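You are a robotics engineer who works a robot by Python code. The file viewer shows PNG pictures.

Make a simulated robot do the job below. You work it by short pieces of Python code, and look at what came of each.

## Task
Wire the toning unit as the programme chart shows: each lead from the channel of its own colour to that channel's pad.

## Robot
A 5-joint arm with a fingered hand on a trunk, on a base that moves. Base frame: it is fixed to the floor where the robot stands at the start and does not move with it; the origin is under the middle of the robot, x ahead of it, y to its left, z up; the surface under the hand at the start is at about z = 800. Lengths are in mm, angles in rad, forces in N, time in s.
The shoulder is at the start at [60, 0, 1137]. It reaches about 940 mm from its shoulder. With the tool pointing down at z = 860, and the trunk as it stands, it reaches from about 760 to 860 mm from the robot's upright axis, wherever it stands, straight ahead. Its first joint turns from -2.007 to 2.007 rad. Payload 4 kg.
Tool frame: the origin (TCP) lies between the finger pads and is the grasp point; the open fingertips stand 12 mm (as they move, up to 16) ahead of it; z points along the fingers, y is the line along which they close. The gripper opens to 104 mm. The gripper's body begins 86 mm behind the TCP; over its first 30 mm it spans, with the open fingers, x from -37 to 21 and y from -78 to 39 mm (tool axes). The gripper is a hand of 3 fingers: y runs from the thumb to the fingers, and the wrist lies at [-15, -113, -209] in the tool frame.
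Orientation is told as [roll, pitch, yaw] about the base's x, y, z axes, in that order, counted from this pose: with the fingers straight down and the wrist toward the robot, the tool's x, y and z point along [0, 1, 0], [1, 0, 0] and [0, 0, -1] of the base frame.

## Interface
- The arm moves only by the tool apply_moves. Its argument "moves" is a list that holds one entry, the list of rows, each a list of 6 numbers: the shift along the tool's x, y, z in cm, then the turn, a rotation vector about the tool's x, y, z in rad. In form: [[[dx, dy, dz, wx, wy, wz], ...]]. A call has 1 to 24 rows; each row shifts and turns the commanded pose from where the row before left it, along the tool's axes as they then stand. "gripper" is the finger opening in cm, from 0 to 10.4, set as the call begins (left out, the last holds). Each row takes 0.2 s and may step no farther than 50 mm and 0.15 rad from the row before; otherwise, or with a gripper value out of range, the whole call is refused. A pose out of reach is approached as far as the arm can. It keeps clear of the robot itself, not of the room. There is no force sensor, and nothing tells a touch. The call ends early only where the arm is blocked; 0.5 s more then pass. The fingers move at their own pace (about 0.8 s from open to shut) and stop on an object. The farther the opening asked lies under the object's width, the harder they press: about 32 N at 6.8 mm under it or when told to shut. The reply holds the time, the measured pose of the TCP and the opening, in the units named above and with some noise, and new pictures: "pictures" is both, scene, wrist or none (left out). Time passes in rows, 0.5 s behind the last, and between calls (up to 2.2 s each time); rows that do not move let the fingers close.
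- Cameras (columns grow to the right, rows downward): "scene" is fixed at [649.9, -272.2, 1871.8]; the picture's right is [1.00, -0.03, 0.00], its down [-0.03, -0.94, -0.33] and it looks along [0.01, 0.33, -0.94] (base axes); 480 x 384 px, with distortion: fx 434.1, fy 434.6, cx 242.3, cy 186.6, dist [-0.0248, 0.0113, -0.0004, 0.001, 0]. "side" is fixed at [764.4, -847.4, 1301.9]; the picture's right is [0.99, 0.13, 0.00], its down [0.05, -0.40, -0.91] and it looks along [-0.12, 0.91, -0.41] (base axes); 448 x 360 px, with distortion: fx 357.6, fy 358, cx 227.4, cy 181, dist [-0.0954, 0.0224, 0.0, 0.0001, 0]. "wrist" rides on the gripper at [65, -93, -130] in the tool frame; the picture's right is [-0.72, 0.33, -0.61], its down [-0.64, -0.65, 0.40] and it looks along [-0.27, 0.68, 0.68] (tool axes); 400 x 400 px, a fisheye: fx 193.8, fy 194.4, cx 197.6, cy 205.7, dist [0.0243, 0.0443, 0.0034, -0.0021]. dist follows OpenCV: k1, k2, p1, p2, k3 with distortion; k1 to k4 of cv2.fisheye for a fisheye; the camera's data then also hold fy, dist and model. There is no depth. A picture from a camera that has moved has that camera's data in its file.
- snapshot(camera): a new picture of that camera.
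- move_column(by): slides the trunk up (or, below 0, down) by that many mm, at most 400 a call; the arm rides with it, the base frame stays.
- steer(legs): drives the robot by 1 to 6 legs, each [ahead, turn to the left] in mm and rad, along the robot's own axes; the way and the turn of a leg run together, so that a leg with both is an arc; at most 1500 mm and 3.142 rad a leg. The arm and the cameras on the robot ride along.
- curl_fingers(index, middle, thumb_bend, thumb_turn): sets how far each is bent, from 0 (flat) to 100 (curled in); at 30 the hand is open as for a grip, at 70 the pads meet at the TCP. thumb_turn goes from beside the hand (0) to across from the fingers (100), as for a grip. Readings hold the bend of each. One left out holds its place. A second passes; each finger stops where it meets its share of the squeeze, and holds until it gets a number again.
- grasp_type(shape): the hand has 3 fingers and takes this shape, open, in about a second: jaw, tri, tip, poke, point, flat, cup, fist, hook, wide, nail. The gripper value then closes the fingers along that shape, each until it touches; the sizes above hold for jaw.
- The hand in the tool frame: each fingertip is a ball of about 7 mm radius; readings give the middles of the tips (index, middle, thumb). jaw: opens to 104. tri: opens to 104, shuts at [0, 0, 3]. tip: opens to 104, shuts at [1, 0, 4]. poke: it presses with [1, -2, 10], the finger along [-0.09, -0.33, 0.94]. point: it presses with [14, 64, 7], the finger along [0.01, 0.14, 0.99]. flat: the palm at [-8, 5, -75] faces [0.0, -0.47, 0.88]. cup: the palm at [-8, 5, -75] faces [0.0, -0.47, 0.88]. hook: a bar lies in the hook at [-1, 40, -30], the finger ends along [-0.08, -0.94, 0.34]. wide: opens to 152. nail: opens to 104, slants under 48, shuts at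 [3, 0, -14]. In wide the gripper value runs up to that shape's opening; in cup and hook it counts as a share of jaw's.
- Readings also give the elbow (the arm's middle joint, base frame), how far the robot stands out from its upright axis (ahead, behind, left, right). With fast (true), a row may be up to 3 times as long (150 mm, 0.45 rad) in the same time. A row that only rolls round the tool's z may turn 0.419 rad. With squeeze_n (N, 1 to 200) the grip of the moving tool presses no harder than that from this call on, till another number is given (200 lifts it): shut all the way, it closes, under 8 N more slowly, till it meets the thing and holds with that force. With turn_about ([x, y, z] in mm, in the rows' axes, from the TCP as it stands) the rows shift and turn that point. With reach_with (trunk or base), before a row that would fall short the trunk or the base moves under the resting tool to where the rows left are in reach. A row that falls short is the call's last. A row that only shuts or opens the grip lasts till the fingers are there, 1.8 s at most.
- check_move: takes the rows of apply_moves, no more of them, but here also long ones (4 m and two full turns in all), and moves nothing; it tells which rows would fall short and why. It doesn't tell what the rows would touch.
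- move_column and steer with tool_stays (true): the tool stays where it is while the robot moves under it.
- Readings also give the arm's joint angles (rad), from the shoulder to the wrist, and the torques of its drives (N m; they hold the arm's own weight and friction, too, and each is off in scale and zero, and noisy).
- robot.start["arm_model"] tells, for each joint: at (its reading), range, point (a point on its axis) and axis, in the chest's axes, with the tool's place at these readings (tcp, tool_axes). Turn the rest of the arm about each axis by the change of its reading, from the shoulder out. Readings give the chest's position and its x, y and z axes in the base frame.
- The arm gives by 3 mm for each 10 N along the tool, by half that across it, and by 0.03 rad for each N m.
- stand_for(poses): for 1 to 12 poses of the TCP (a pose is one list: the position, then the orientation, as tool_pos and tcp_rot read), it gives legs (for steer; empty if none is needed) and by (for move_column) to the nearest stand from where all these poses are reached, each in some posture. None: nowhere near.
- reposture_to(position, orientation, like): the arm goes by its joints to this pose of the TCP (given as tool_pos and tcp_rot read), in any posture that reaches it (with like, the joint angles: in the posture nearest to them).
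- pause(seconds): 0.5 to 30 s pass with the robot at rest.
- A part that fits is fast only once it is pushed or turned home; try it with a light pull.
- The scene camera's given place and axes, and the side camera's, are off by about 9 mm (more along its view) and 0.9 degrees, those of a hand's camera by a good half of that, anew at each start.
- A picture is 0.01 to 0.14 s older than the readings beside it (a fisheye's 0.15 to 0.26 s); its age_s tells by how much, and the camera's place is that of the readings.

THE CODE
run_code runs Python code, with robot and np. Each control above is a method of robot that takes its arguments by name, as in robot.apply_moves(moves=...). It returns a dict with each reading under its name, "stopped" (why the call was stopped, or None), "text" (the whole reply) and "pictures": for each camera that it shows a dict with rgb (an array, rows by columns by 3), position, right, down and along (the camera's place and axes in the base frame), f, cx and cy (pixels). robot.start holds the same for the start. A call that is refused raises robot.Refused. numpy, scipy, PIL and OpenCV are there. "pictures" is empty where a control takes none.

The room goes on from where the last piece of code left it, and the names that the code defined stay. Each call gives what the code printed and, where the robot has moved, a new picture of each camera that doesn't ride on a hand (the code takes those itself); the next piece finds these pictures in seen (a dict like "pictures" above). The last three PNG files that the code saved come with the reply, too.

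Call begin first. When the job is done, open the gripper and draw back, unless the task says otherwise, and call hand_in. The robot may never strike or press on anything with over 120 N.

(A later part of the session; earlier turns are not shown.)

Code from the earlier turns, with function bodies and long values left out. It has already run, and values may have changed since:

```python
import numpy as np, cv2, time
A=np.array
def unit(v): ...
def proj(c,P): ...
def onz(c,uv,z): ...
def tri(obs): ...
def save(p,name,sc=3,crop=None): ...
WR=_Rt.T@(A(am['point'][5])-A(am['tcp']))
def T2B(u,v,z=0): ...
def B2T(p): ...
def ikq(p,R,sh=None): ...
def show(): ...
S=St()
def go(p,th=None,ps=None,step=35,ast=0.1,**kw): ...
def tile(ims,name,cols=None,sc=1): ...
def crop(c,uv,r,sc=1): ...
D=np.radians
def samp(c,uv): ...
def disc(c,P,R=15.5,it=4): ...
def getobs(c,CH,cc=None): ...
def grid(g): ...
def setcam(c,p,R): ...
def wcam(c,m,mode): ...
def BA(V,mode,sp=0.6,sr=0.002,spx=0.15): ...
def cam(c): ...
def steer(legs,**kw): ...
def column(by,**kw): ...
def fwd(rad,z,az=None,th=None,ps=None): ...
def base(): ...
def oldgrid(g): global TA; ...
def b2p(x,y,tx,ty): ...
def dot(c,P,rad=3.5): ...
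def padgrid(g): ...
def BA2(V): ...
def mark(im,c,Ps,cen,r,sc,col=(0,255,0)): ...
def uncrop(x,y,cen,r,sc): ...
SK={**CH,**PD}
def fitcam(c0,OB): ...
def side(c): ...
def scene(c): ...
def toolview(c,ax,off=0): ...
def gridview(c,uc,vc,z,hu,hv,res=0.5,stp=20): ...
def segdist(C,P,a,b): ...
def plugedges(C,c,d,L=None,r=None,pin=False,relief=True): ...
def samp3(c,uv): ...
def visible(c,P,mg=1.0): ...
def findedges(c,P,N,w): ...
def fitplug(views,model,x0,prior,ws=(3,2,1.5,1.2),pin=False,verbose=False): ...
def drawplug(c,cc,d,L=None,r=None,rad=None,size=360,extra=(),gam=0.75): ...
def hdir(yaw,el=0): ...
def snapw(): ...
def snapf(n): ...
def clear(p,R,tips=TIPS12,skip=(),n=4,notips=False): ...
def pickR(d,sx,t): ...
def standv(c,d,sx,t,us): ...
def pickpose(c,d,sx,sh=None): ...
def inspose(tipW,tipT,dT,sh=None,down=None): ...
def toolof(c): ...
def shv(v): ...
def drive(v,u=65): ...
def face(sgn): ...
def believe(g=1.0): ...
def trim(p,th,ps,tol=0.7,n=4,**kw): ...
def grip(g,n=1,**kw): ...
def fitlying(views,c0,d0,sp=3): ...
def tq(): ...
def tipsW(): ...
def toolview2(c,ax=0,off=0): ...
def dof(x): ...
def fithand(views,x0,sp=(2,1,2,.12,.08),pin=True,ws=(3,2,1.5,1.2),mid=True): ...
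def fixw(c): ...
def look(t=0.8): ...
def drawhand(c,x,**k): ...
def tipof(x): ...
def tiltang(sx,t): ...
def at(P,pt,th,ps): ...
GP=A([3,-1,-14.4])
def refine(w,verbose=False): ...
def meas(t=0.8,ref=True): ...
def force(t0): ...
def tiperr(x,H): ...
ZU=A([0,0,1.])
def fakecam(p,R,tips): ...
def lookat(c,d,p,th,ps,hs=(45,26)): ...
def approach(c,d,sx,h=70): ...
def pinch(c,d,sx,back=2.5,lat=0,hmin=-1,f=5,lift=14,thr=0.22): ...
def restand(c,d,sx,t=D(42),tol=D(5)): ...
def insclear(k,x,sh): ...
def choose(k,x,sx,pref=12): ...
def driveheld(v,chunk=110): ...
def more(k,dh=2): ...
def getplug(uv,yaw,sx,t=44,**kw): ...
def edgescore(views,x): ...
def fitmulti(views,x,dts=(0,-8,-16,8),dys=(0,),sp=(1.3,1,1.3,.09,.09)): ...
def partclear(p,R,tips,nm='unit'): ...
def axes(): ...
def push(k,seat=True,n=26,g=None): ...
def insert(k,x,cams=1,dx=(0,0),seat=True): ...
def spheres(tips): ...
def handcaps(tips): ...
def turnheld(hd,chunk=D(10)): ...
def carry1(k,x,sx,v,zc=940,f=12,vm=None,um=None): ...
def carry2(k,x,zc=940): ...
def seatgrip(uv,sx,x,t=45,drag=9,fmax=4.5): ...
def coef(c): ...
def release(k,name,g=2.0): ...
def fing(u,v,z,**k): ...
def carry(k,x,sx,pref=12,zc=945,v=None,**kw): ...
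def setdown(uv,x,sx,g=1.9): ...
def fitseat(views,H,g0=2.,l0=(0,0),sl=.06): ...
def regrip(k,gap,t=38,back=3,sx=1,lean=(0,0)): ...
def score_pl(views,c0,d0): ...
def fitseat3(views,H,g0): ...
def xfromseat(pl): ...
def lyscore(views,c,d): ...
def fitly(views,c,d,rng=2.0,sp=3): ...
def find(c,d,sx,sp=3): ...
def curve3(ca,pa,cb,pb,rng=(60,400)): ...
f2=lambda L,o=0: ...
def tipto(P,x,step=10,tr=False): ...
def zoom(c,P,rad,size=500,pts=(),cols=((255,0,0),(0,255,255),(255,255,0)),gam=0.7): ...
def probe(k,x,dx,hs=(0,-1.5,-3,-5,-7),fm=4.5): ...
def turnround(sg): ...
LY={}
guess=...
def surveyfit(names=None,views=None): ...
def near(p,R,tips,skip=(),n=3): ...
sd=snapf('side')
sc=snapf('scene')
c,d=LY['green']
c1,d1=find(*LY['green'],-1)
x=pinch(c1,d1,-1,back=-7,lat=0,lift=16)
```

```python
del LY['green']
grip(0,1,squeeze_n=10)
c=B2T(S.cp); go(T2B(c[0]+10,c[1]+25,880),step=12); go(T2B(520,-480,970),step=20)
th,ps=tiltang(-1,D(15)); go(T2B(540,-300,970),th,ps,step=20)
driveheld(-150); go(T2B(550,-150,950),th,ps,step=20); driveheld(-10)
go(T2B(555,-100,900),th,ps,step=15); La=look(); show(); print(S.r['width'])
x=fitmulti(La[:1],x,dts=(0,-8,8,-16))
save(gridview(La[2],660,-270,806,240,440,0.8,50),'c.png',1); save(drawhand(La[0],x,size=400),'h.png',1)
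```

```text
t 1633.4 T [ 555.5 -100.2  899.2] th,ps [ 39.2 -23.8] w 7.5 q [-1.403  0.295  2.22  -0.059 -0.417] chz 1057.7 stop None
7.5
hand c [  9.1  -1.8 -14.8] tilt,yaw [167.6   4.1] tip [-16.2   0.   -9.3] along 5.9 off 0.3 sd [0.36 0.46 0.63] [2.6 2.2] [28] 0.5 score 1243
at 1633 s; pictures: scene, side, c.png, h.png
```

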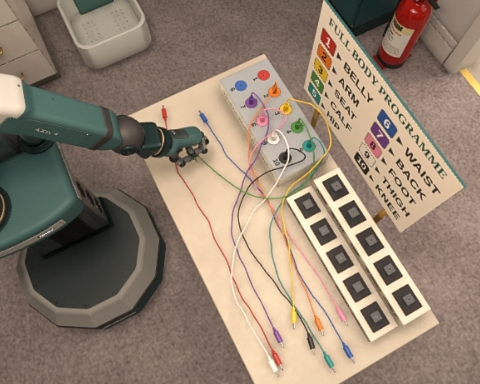

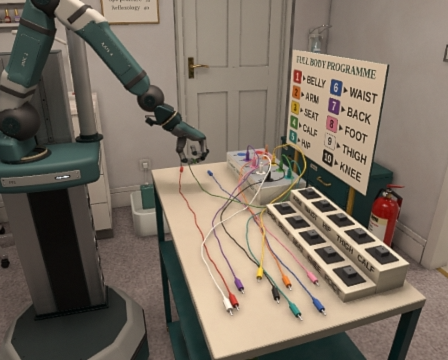

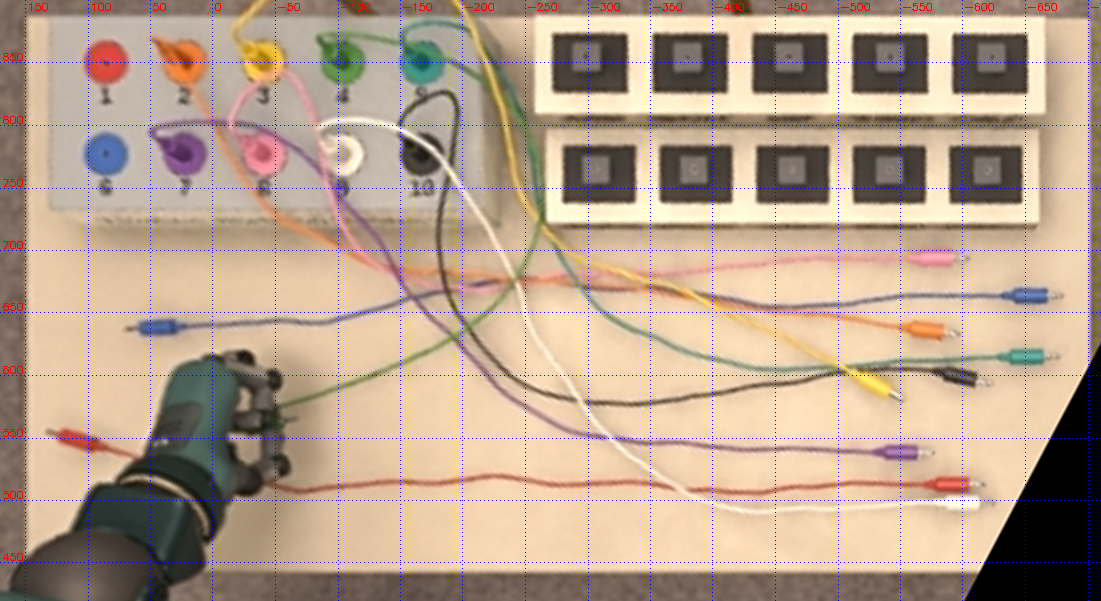

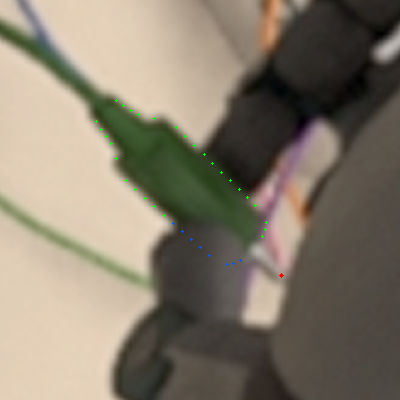

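```python
go(T2B(560,-40,860),step=15); go(T2B(560,-40,815),step=12); go(T2B(560,-110,808),step=10)
meas(); print(tipsW(),S.r['width']); w0=S.w
x=fitmulti([S.w],x,dts=(0,-8,8))
print(setdown((562,-120),x,-1))
La=look(); show()
save(gridview(La[2],660,-170,806,240,300,0.8,50),'c.png',1); tile([w0['rgb'],La[0]['rgb']],'h.png',sc=1.5)
```

```text
[[ 568.669 -101.37   817.632]
 [ 545.826 -104.796  819.039]] 7.5
hand c [  9.5  -2.  -15.3] tilt,yaw [165.1   4.8] tip [-15.6   0.2  -8.6] along 6.3 off 0.2 sd [0.46 0.5  0.67] [3.2 2.7] [30] 0.38 score 723
(array([559.836, 129.661, 805.8  ]), array([ 0.574, -0.819,  0.   ]))
t 1652.1 T [ 565.3 -133.5  847. ] th,ps [ 39.8 -24.1] w 18.6 q [-1.344  0.464  2.175 -0.192 -0.419] chz 1057.7 stop None
at 1652 s; pictures: scene, side, c.png, h.png
```

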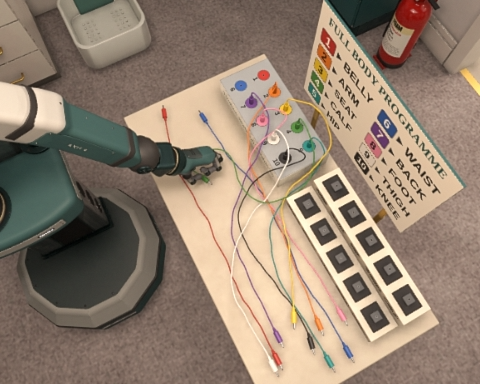

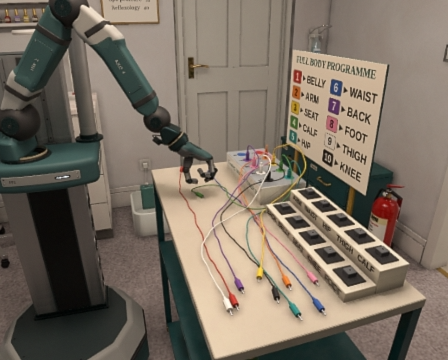

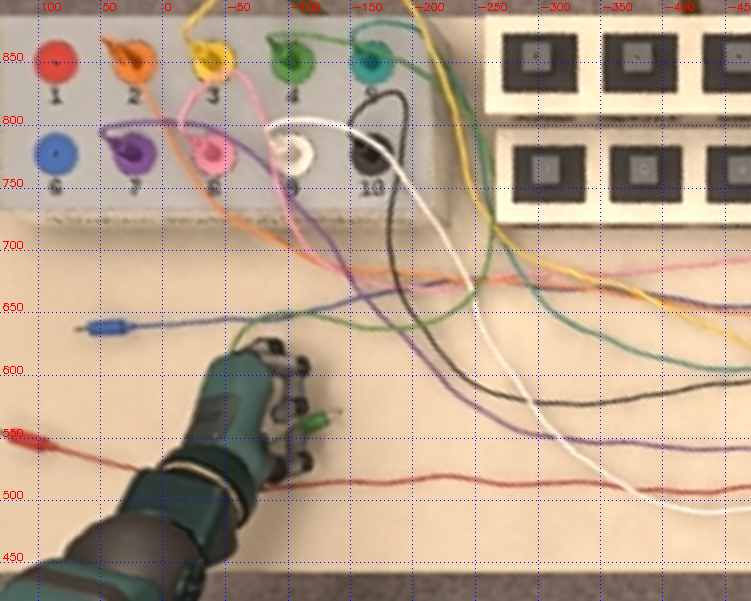

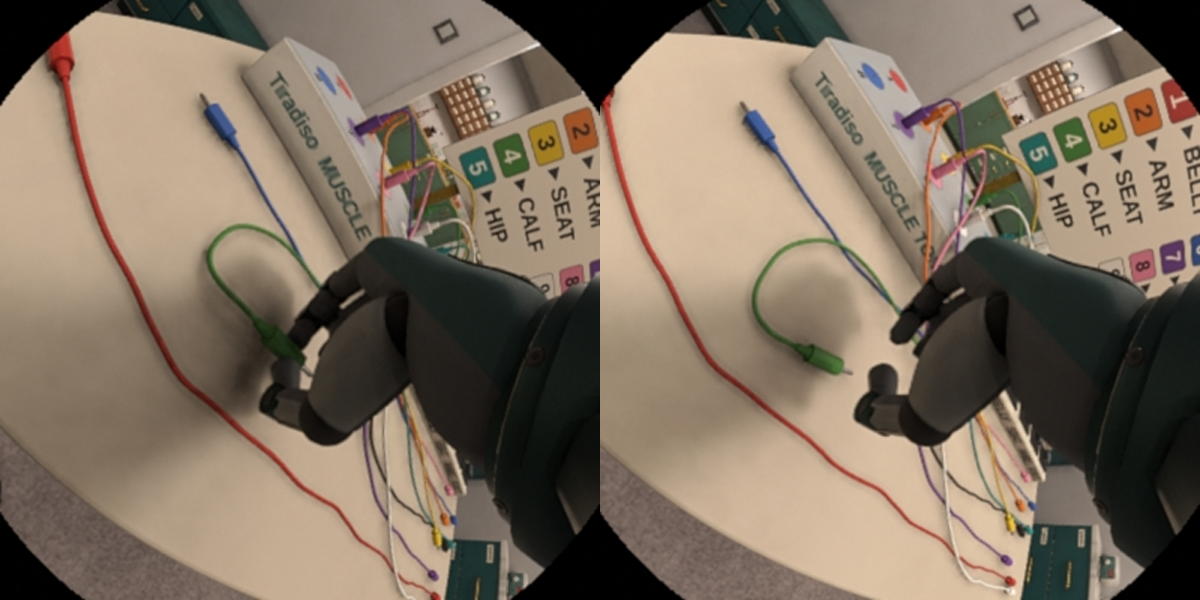

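```python
c1,d1=getplug((538,-550.3),-90.5,-1,t=43)
show(); print(base())
pg=c1-3*d1; pg[2]=807; p,R,t=pickpose(pg,d1,-1); print(np.degrees(t),near(p,R,A(S.r['fingertips']),skip=('purple',)),clear(p,R,A(S.r['fingertips'])))
save(S.w,'w.png',2)
```

```text
lying [ 537.3 -552.1  805.9] -90.8 [0.29 0.49 0.27 0.01] [36, 18] 0.89 score 2821
t 1664.4 T [ 538.6 -561.8  825.1] th,ps [ 54.2 -57.4] w 18.5 q [-0.82   0.805  1.768 -0.379 -1.   ] chz 1056.4 stop None
[ 66.212 -33.335  -1.569]
42.992941260976316 [(-1.9, 'yellow', 1), (10.8, 'red', 3), (19.4, 'white', 4)] [(-0.4, 'table', 3), (120.8, 'tier1', 2), (148.1, 'KNEE', 2), (158.1, 'SEAT', 2)]
at 1664 s; pictures: scene, side, f.png, w.png
```

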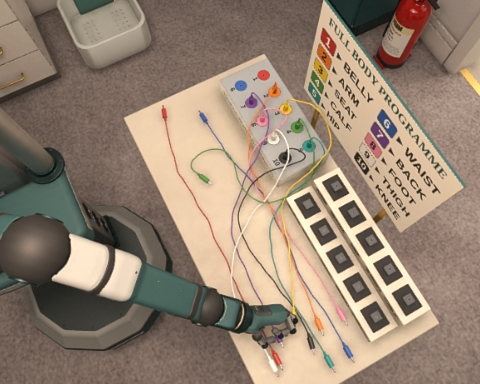

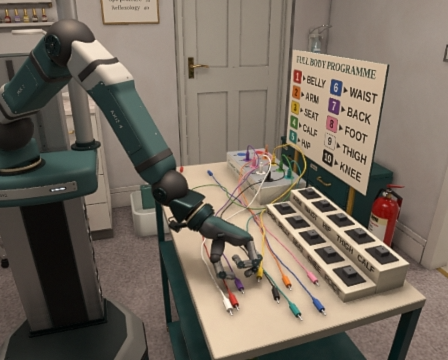

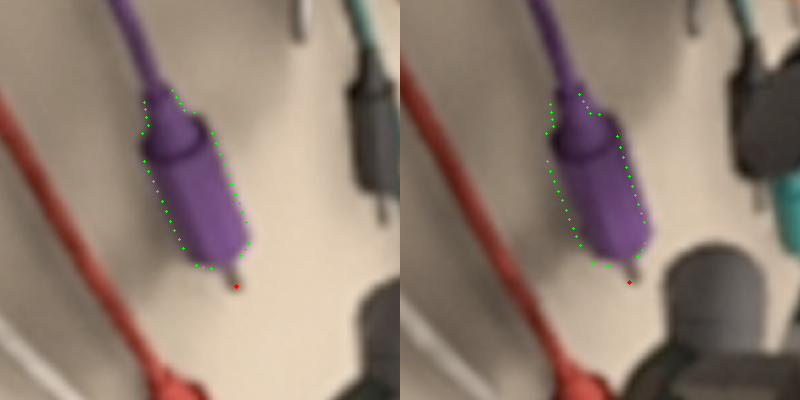

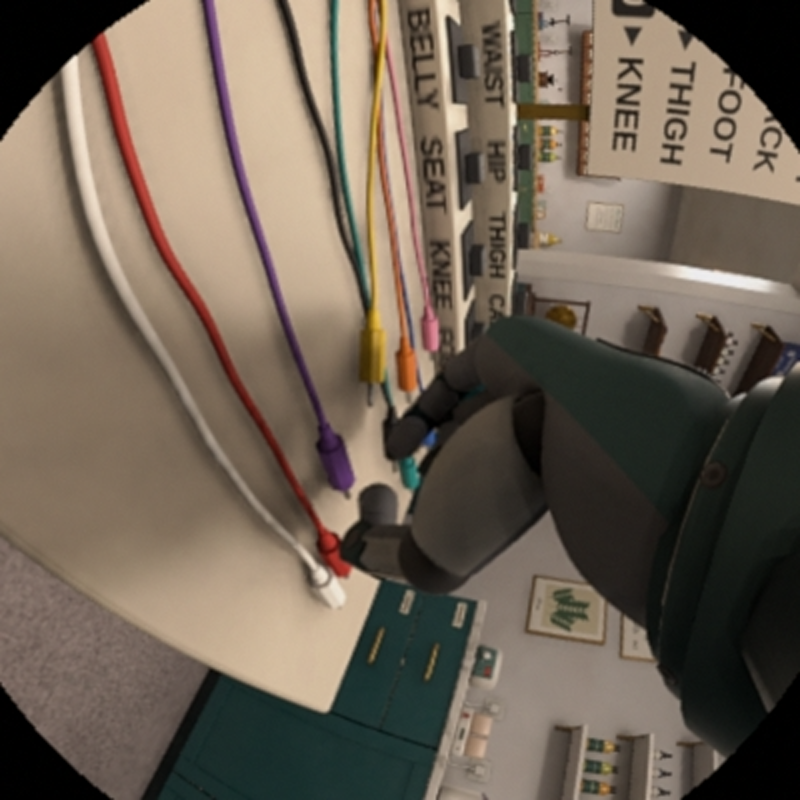

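```python
grip(1.7,2,squeeze_n=5)
c1=T2B(537.8,-551,805.8)
x=pinch(c1,d1,-1,back=3,lat=0,hmin=-2)
```

```text
tilt 42.8 clear [(121.3, 'tier1', 2), (148.7, 'KNEE', 2)]
touch 0.0 [-0.2 -0.1  1.1] [807.4 809.6] [-1.1  0.3  4.2]
shut 9.2 [[4.5, 9.7, -14.0], [-8.2, -2.7, -52.8], [3.3, -12.5, -15.7]] [806.6 808.6]
lifted 7.3 [[2.6, 9.6, -12.7], [-7.5, -2.9, -53.2], [2.0, -12.8, -15.1]]
hand c [  1.8  -2.  -11.2] tilt,yaw [136.7   0.8] tip [-17.2  -1.6   6.6] along -2.2 off 1.7 sd [0.64 0.53 0.72] [2.2 3.9] [22] 0.63 score 842
at 1676 s; pictures: scene, side, p.png
```

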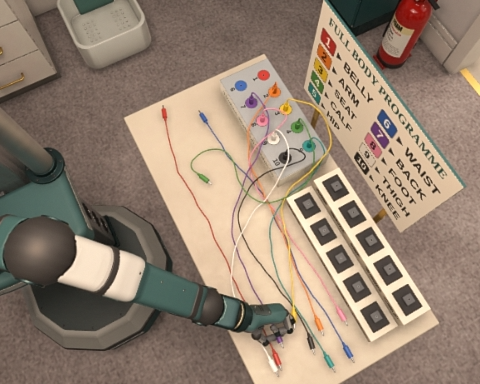

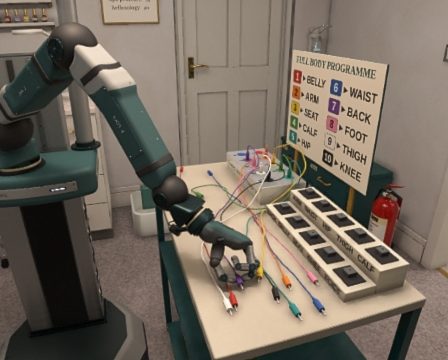

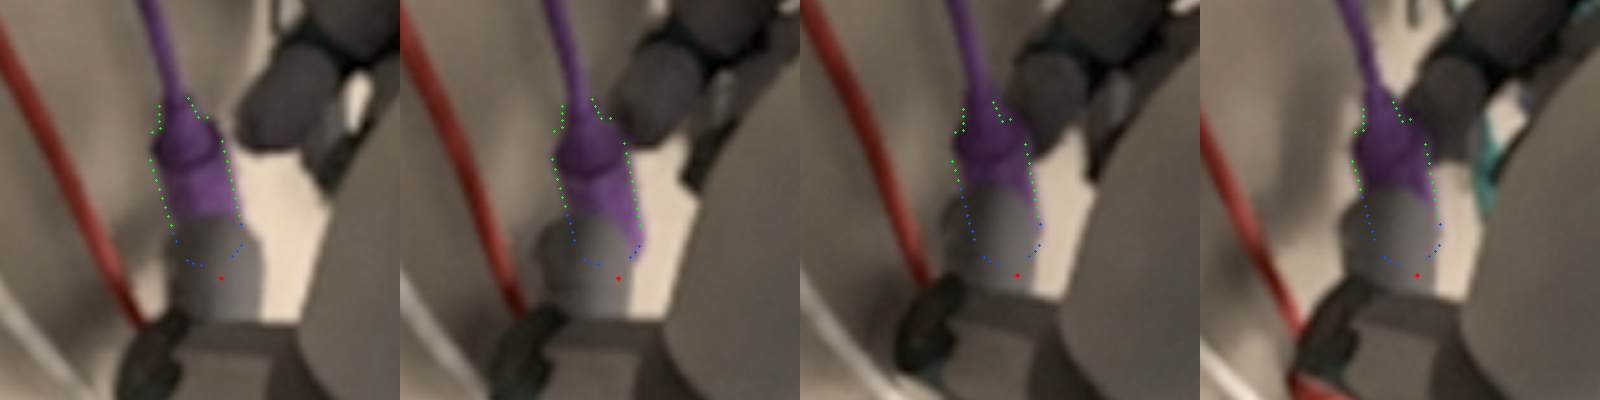

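```python
del LY['purple']
grip(0,1,squeeze_n=12)
c=B2T(S.cp); go(T2B(c[0],c[1]+25,870),step=15)
p,R,th,ps=inspose(T2B(580,-480,890),tipof(x),dof(x)); print(np.degrees([th,ps]))
go(p,th,ps,step=15,ast=0.07); La=look(); believe(.8); print(S.r['width'],S.r['fingertips'])
x=fitmulti(La,x,dts=(0,-8,8))
tile([drawhand(c_,x,size=500,rad=None if i==0 else 22) for i,c_ in enumerate(La)]+[zoom(c_,S.mp+S.mR@x[:3],r_,500) for c_,r_ in zip(La,(36,22,22))],'h.png',3)
```

```text
[56.203 61.163]
7.3 [[4.1, 10.1, -13.6], [-7.7, -2.0, -56.7], [2.2, -13.1, -14.9]]
hand c [  1.9  -1.5 -10.8] tilt,yaw [137.8  -0.2] tip [-17.3  -1.6   6.7] along -3.3 off 1.8 sd [0.49 0.24 0.5 ] [0.6 0.8] [23, 8, 21] 0.6 score 2562
at 1685 s; pictures: scene, side, h.png
```

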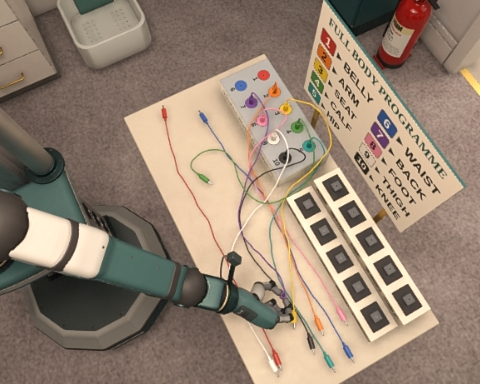

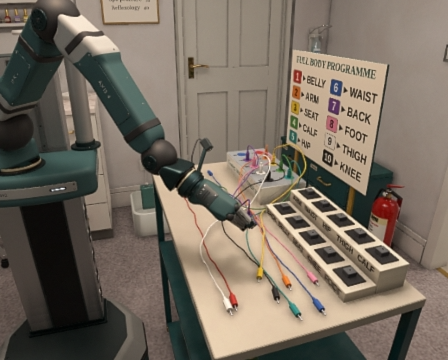

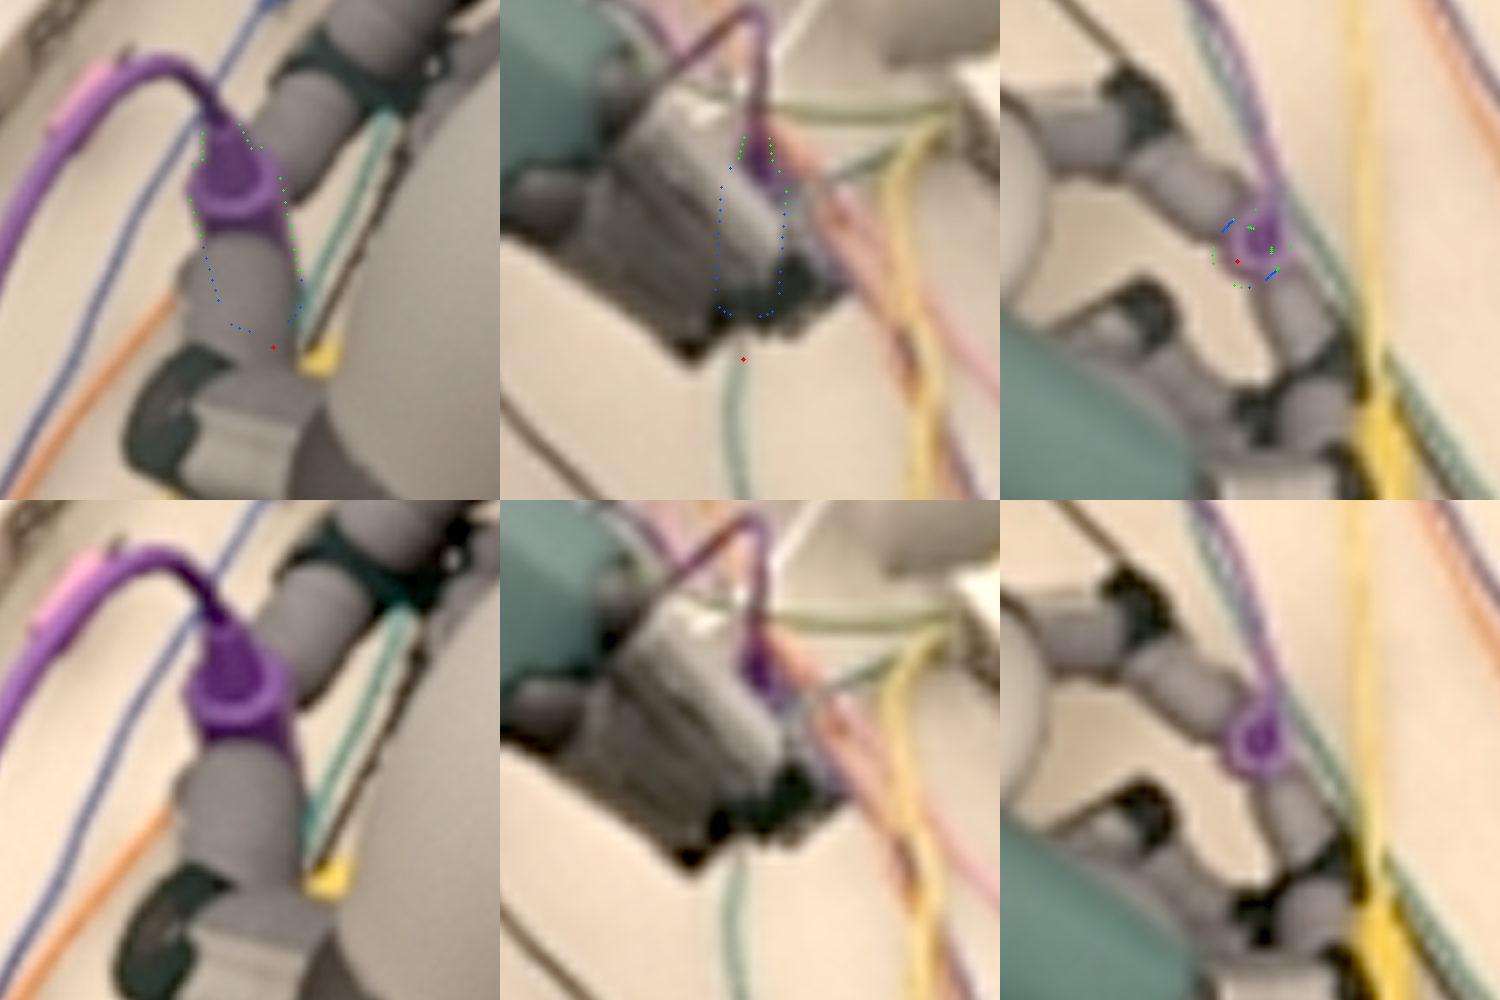

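```python
th2,ps2=tiltang(-1,D(45)); print(np.degrees([th2,ps2]))
go(at(T2B(560,-470,880),GP,th2,ps2),th2,ps2,step=15,ast=0.07); Lh=look(); believe(.8)
x1=fitmulti(Lh,x,dts=(0,-6,6),dys=(0,-5,5))
x2=fitmulti(Lh+La,x,dts=(0,-6,6),dys=(0,-5,5))
tile([drawhand(c_,x2,size=500,rad=None if i==0 else 18) for i,c_ in enumerate(Lh)]+[zoom(c_,S.mp+S.mR@(x2[:3]+10*dof(x2)),r_,500) for c_,r_ in zip(Lh,(36,14,14))],'h.png',3)
```

```text
[ 55.618 -58.959]
hand c [  2.5  -1.4 -11.4] tilt,yaw [135.1   3.4] tip [-15.8   0.2   6.9] along -2.4 off 1.6 sd [0.23 0.23 0.21] [1.  1.2] [23, 26, 21] 0.61 score 3407
hand c [  2.5  -1.9 -11.7] tilt,yaw [133.8   6.2] tip [-15.4   0.9   7. ] along -2.2 off 1.6 sd [0.21 0.14 0.21] [0.5 0.7] [21, 26, 24, 21, 2, 31] 0.67 score 6259
at 1693 s; pictures: scene, side, h.png
```

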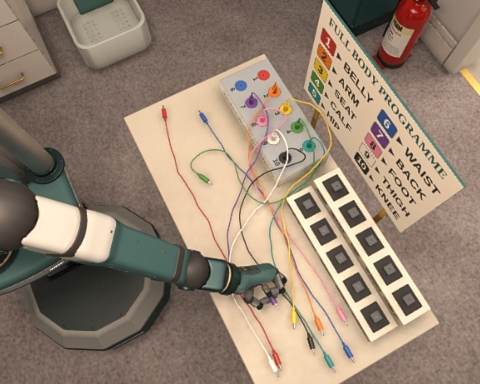

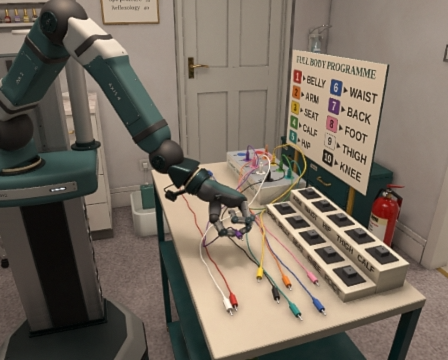

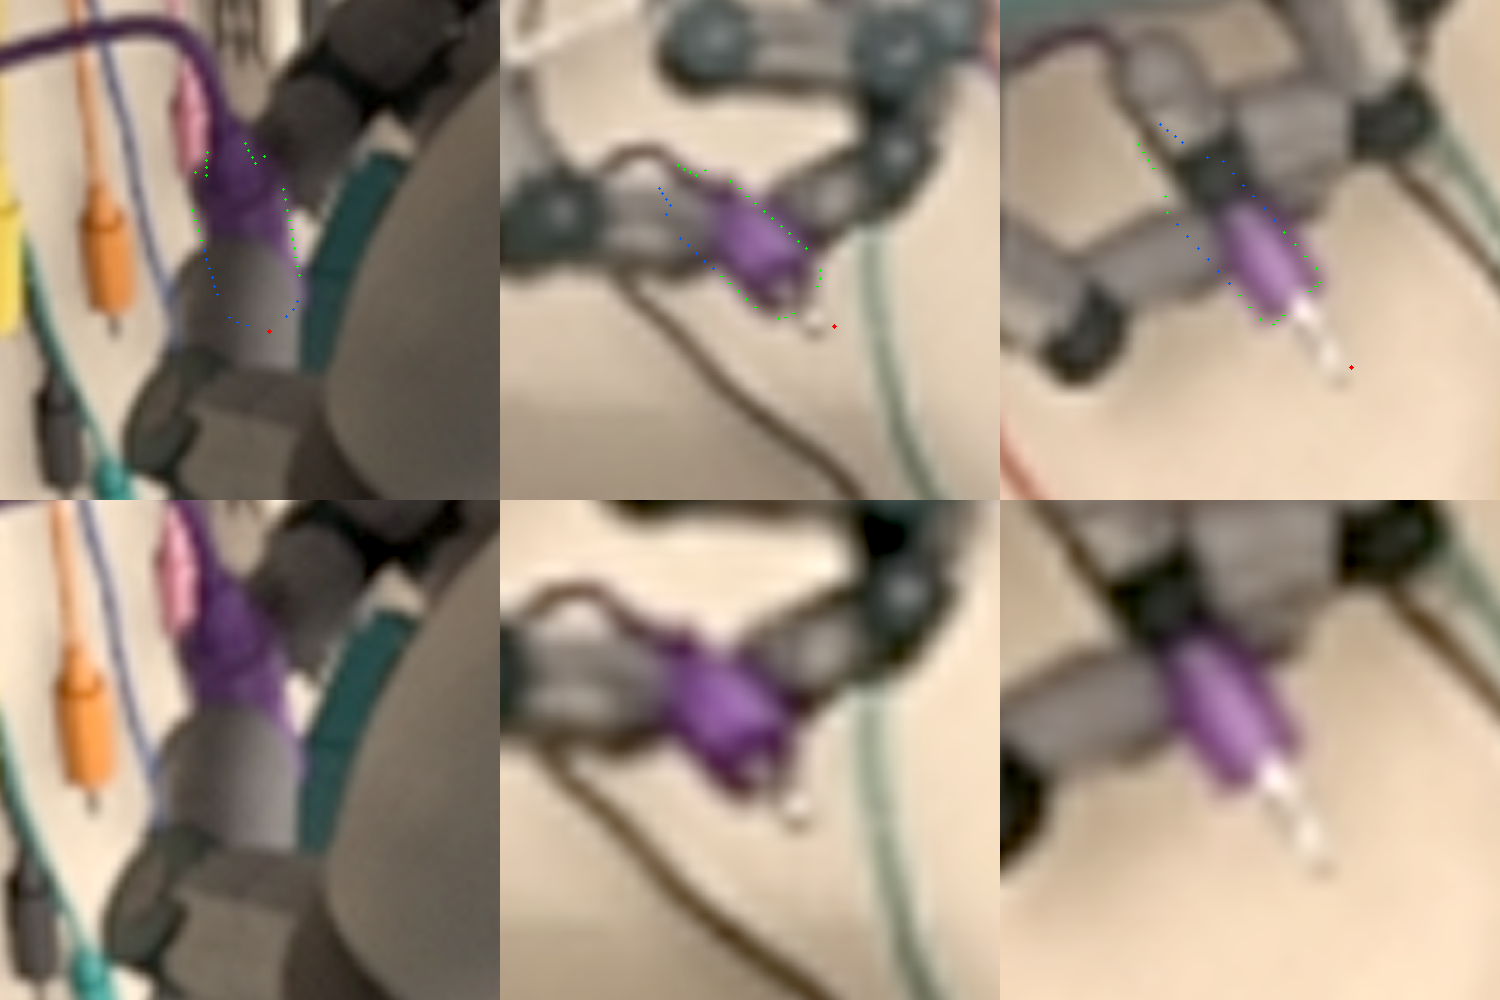

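```python
def unz(c,P,rad,xy,size=500): return proj(c,P)[0]-rad+(A(xy,float)+0.5)/(size/2/rad)
Pc=S.mp+S.mR@(x2[:3]+10*dof(x2))
for a,b in (((298,318),(322,368)),((258,268),(268,266))):
    P,e=tri([(Lh[1],unz(Lh[1],Pc,14,a)),(Lh[2],unz(Lh[2],Pc,14,b))]); print([ (Lh[i]['tR'].T@(P-Lh[i]['tp'])).round(1) for i in (0,1)],e)
print(Lh[0]['tips'], tipof(x),tipof(x1),tipof(x2))
```

```text
[array([-16.4,  -2.2,   6.7]), array([-16.4,  -2.2,   6.7])] [0.16683213210790357, 0.16021168714134798]
[array([-5.5, -0.4, -1.8]), array([-5.5, -0.4, -1.8])] [0.22578200664697454, 0.2191405040468602]
[[  4.1  10.1 -13.6]
 [ -7.7  -2.  -56.7]
 [  2.2 -12.4 -14.9]] [-17.348  -1.616   6.709] [-15.831   0.191   6.933] [-15.383   0.939   6.983]
at 1693 s; pictures: none, as the robot has not moved
```

```python
def mkx(c,tip):
    d=unit(A(tip,float)-A(c,float)); return A([*(A(tip)-26*d),np.arctan2(d[2],d[0])%(2*np.pi),np.arcsin(d[1])])
x=mkx((2.0,-1.6,-11.0),(-16.7,-2.0,6.8)); print(x[:3],np.degrees(x[3:]))
k='BACK';H=SK[k]; v=choose(k,x,-1,20)
p,R,th,ps=inspose(T2B(620,-400,900),tipof(x),dof(x)); go(p,th,ps,step=15,ast=0.07); driveheld(v)
print(tipto(T2B(690,-320,900),x,15)); print(tipto(H+45*ZU,x,12)); La=look(); believe(.8)
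print(tipto(H+12*ZU,x,8,True)); S.vb=True; Lb=look(.5); S.vb=False
x1=fithand([La[0],La[2],Lb[0],Lb[2]],x,sp=(.7,.7,.7,.04,.03),ws=(2,1.5,1.2)); print(S.r['width'],tiperr(x,H),tiperr(x1,H))
tile([drawhand(c_,x,extra=[H],size=450,rad=None if i%3==0 else 22) for i,c_ in enumerate(Lb+La)],'h.png',3); save(Lb[0],'w.png',2)
```

```text
[  2.13   -1.597 -11.124] [136.412  -0.888]
stand v -93 az 18 (16.4, 'tier2', 1) 539
[(93.6, 'BACK', 0), (96.1, 'tier1', 0)]
[(53.6, 'tier2', 1), (62.8, 'ARM', 1)]
[-0.534  0.516  0.493]
refine ['ARM', 'WAIST'] [-0.41 -0.62 -0.1 ] 0.6
hand c [  2.1  -1.5 -11.1] tilt,yaw [137.9  -0.2] tip [-17.2  -1.6   6.3] along -3.1 off 1.9 sd [0.31 0.22 0.35] [0.6 0.8] [21, 18, 21, 19] 0.65
7.0 [-0.6  0.5 12.5] [-1.  -0.1 12.5]
at 1710 s; pictures: scene, side, h.png, w.png
```

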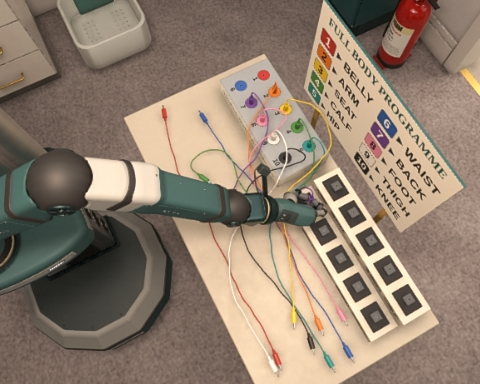

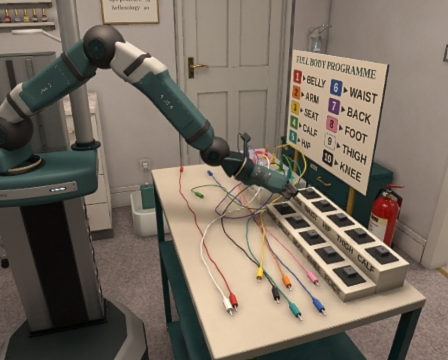

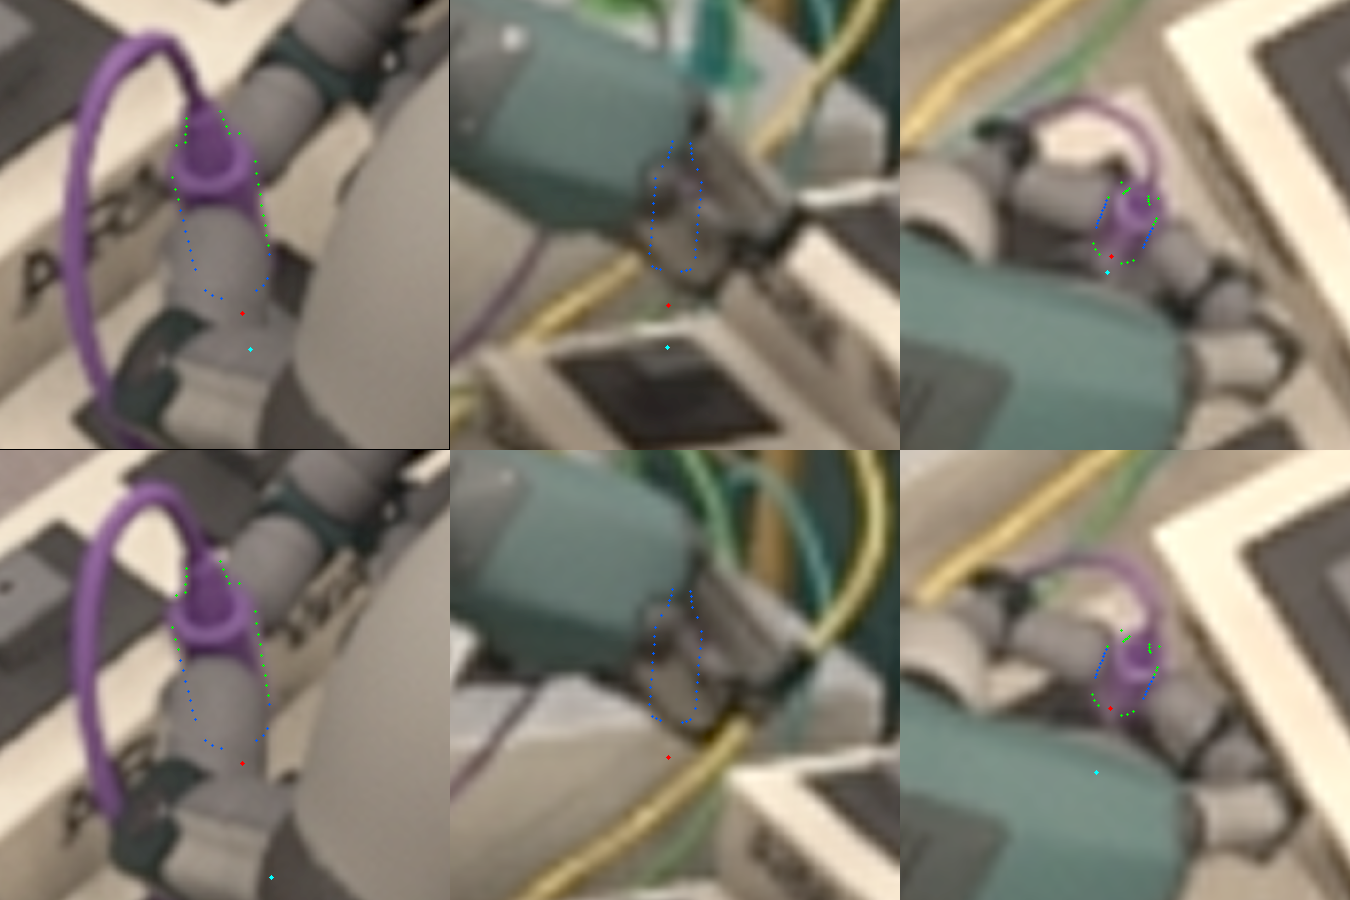

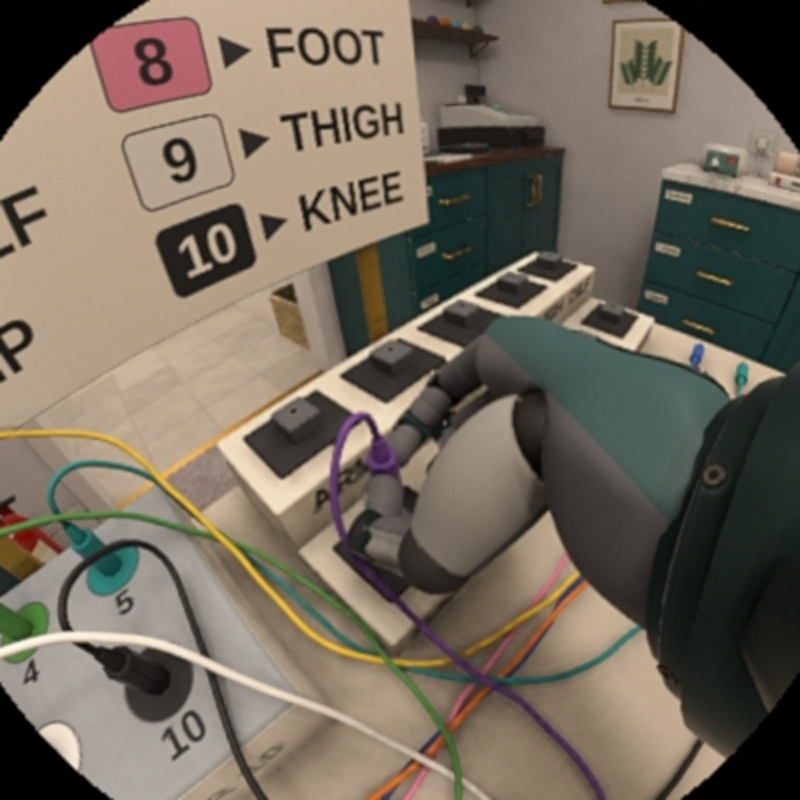

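```python
x=(x+x1)/2
grip(0,1,squeeze_n=16)
ok=probe(k,x,(0,0),fm=4.0); La=look(.5)
x2=fithand([La[0],La[2]],x,sp=(1.5,1.5,1.5,.12,.05)); print(tiperr(x2,H))
tile([drawhand(w,x,extra=[H],size=400) for w in (S.W_[0],S.W_[2],La[0])]+[drawhand(c_,x,extra=[H],size=400,rad=18) for c_ in La[1:]],'i.png',3)
```

```text
hover [-0.2  0.2  3.3]
0 [0.2 0.3 0.1] 6.5 [ 0.6 -0.2 -0. ]
-1.5 [ 1.   0.1 -0.9] 6.5 [ 0.3 -0.5  1.5]
-3 [-0.2  0.4 -3. ] 6.6 [ 1.6 -0.9  2.3]
-5 [ 0.3  0.2 -3.6] 6.6 [-1.1 -0.4  4.9]
-7 [ 0.7 -0.6 -6. ] 6.5 [-0.9 -0.6  3.5]
hand c [  2.2  -0.7 -11.2] tilt,yaw [136.8   2.2] tip [-16.8   0.3   6.5] along -2.7 off 1.6 sd [0.56 0.4  0.64] [1.1 1.7] [22, 13] 0.64
[ 1.8 -2.4 -5.8]
at 1721 s; pictures: scene, side, i.png
```

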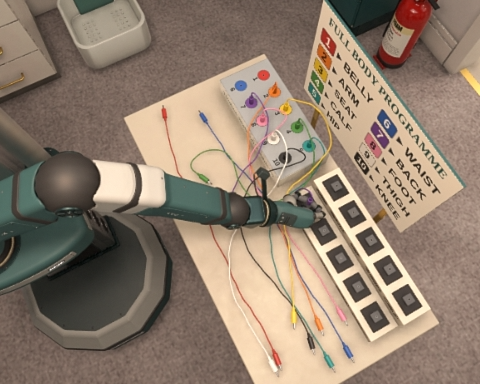

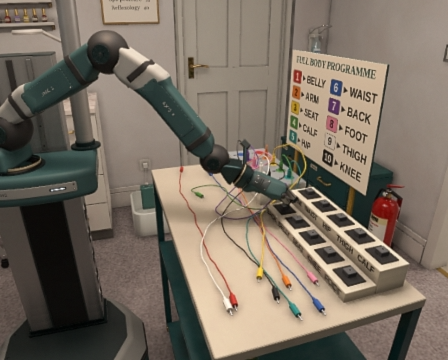

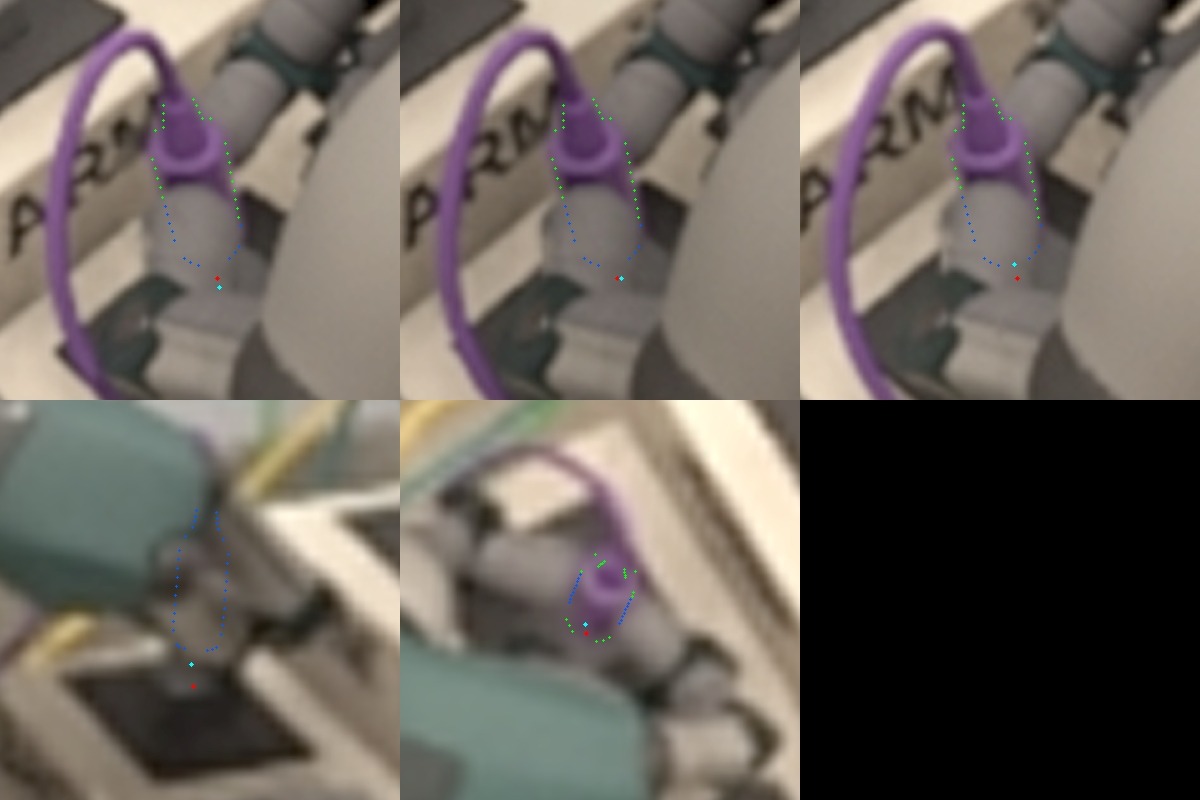

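```python
def push2(k,fmax=17,n=30,sq=21):
    H=SK[k];p,th,ps=S.ins;grip(0,1,squeeze_n=sq);meas(.5);er=tiperr(S.x,H);F=force(S.t0);tries=0
    eo=unit([*(S.p+S.R@WR-S.sh)[:2],0]); hist=[]
    for i in range(n):
        dz=2.5 if F[2]<7 else 1.5; cor=np.clip(-0.35*T2B(er[0],er[1]),-0.7,0.7)+eo*np.clip(0.2*(F[0]+0.2*F[2]),-0.6,0.4)
        go(S.cp-dz*ZU+cor,th,ps,step=1.5); meas(.5); er=tiperr(S.x,H); F=force(S.t0); print(er,S.r['width'],F); hist.append((er[2],F[2]))
        if er[2]<-13.2 and F[2]>fmax: print('HOME'); return True
        if er[2]<-18.5: print('slipped'); return False
        if er[2]>=-13.2 and F[2]>fmax-1:
            tries+=1
            if tries>2: print('STUCK'); return False
            go(S.cp+7.5*ZU,th,ps,step=2.5); meas(.5); er=tiperr(S.x,H); go(S.cp-0.6*T2B(er[0],er[1]),th,ps); meas(.5); er=tiperr(S.x,H); F=force(S.t0); print('eased',er,F)
    return False
def seatview(k,x,name='i.png'):
    H=SK[k]; La=look(.5); S.La=La; xs,pl=fitseat([La[0],La[2]],H,0.5)
    tile([drawplug(c,*pl,extra=[H],size=400,rad=None if i==0 else 16) for i,c in enumerate(La)],name,3); return xs
ok=push2(k); seatview(k,x)
```

```text
[ 0.8 -0.8 -8.1] 6.0 [-2.3  0.2  5.9]
[-0.2 -0.  -8.3] 6.0 [-2.8  0.1  9.4]
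[-1.3 -0.1 -9.4] 6.1 [-3.4 -0.4 10.6]
[  0.2  -1.  -11.6] 5.9 [-5.1 -0.6 10.1]
[ -0.6  -0.  -13.5] 6.4 [-0.7 -2.9  9.3]
[ -0.4  -0.2 -13.8] 6.4 [-3.2 -2.7 12.5]
[ -0.7  -0.4 -13.9] 6.5 [-4.3 -2.7 14.3]
[ -0.9   0.1 -14.2] 6.4 [-5.4 -5.  16.5]
[ -0.7  -0.2 -13.9] 7.0 [-6.7 -3.  18.7]
HOME
  gap 0.8 (sd 1.0) lean [-2.   1.4] [19, 16] 0.71
at 1733 s; pictures: scene, side, i.png
```

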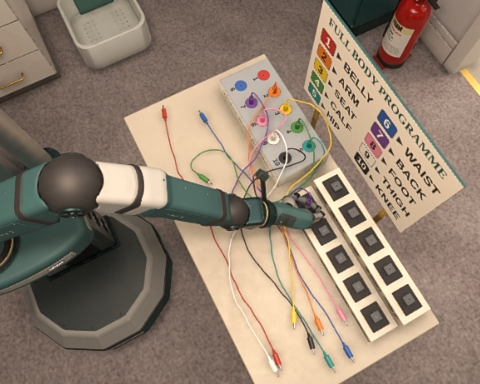

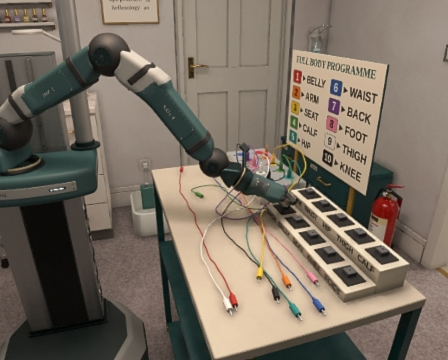

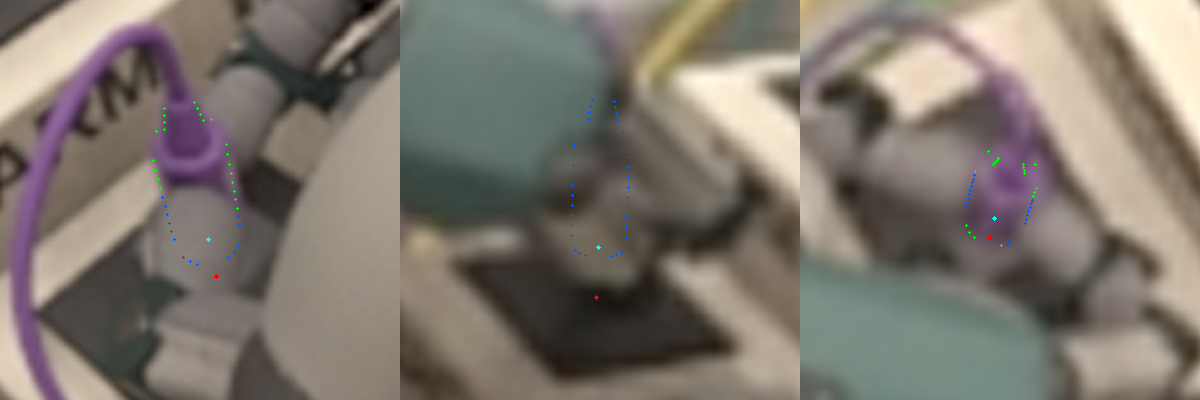

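```python
xs=release(k,'purple',1.9)
La=look(.5); xs,pl=fitseat(La,H,0.5)
tile([drawplug(c,*pl,extra=[H],size=400,rad=None if i==0 else 16) for i,c in enumerate(La)],'i.png',3)
save(gridview(La[2],660,-370,806,240,340,0.7,50),'c.png',1)
```

```text
eased [ 1.7 -3.9  0.7]
open 19.0 [ 1.2 -0.  -0.5]
way out (8, 3)
  gap 0.8 (sd 0.5) lean [-1.5  1.3] [28, 25] 0.59
  gap 0.6 (sd 0.3) lean [-0.3  0.4] [29, 35, 30] 0.56
at 1741 s; pictures: scene, side, r.png, i.png, c.png
```

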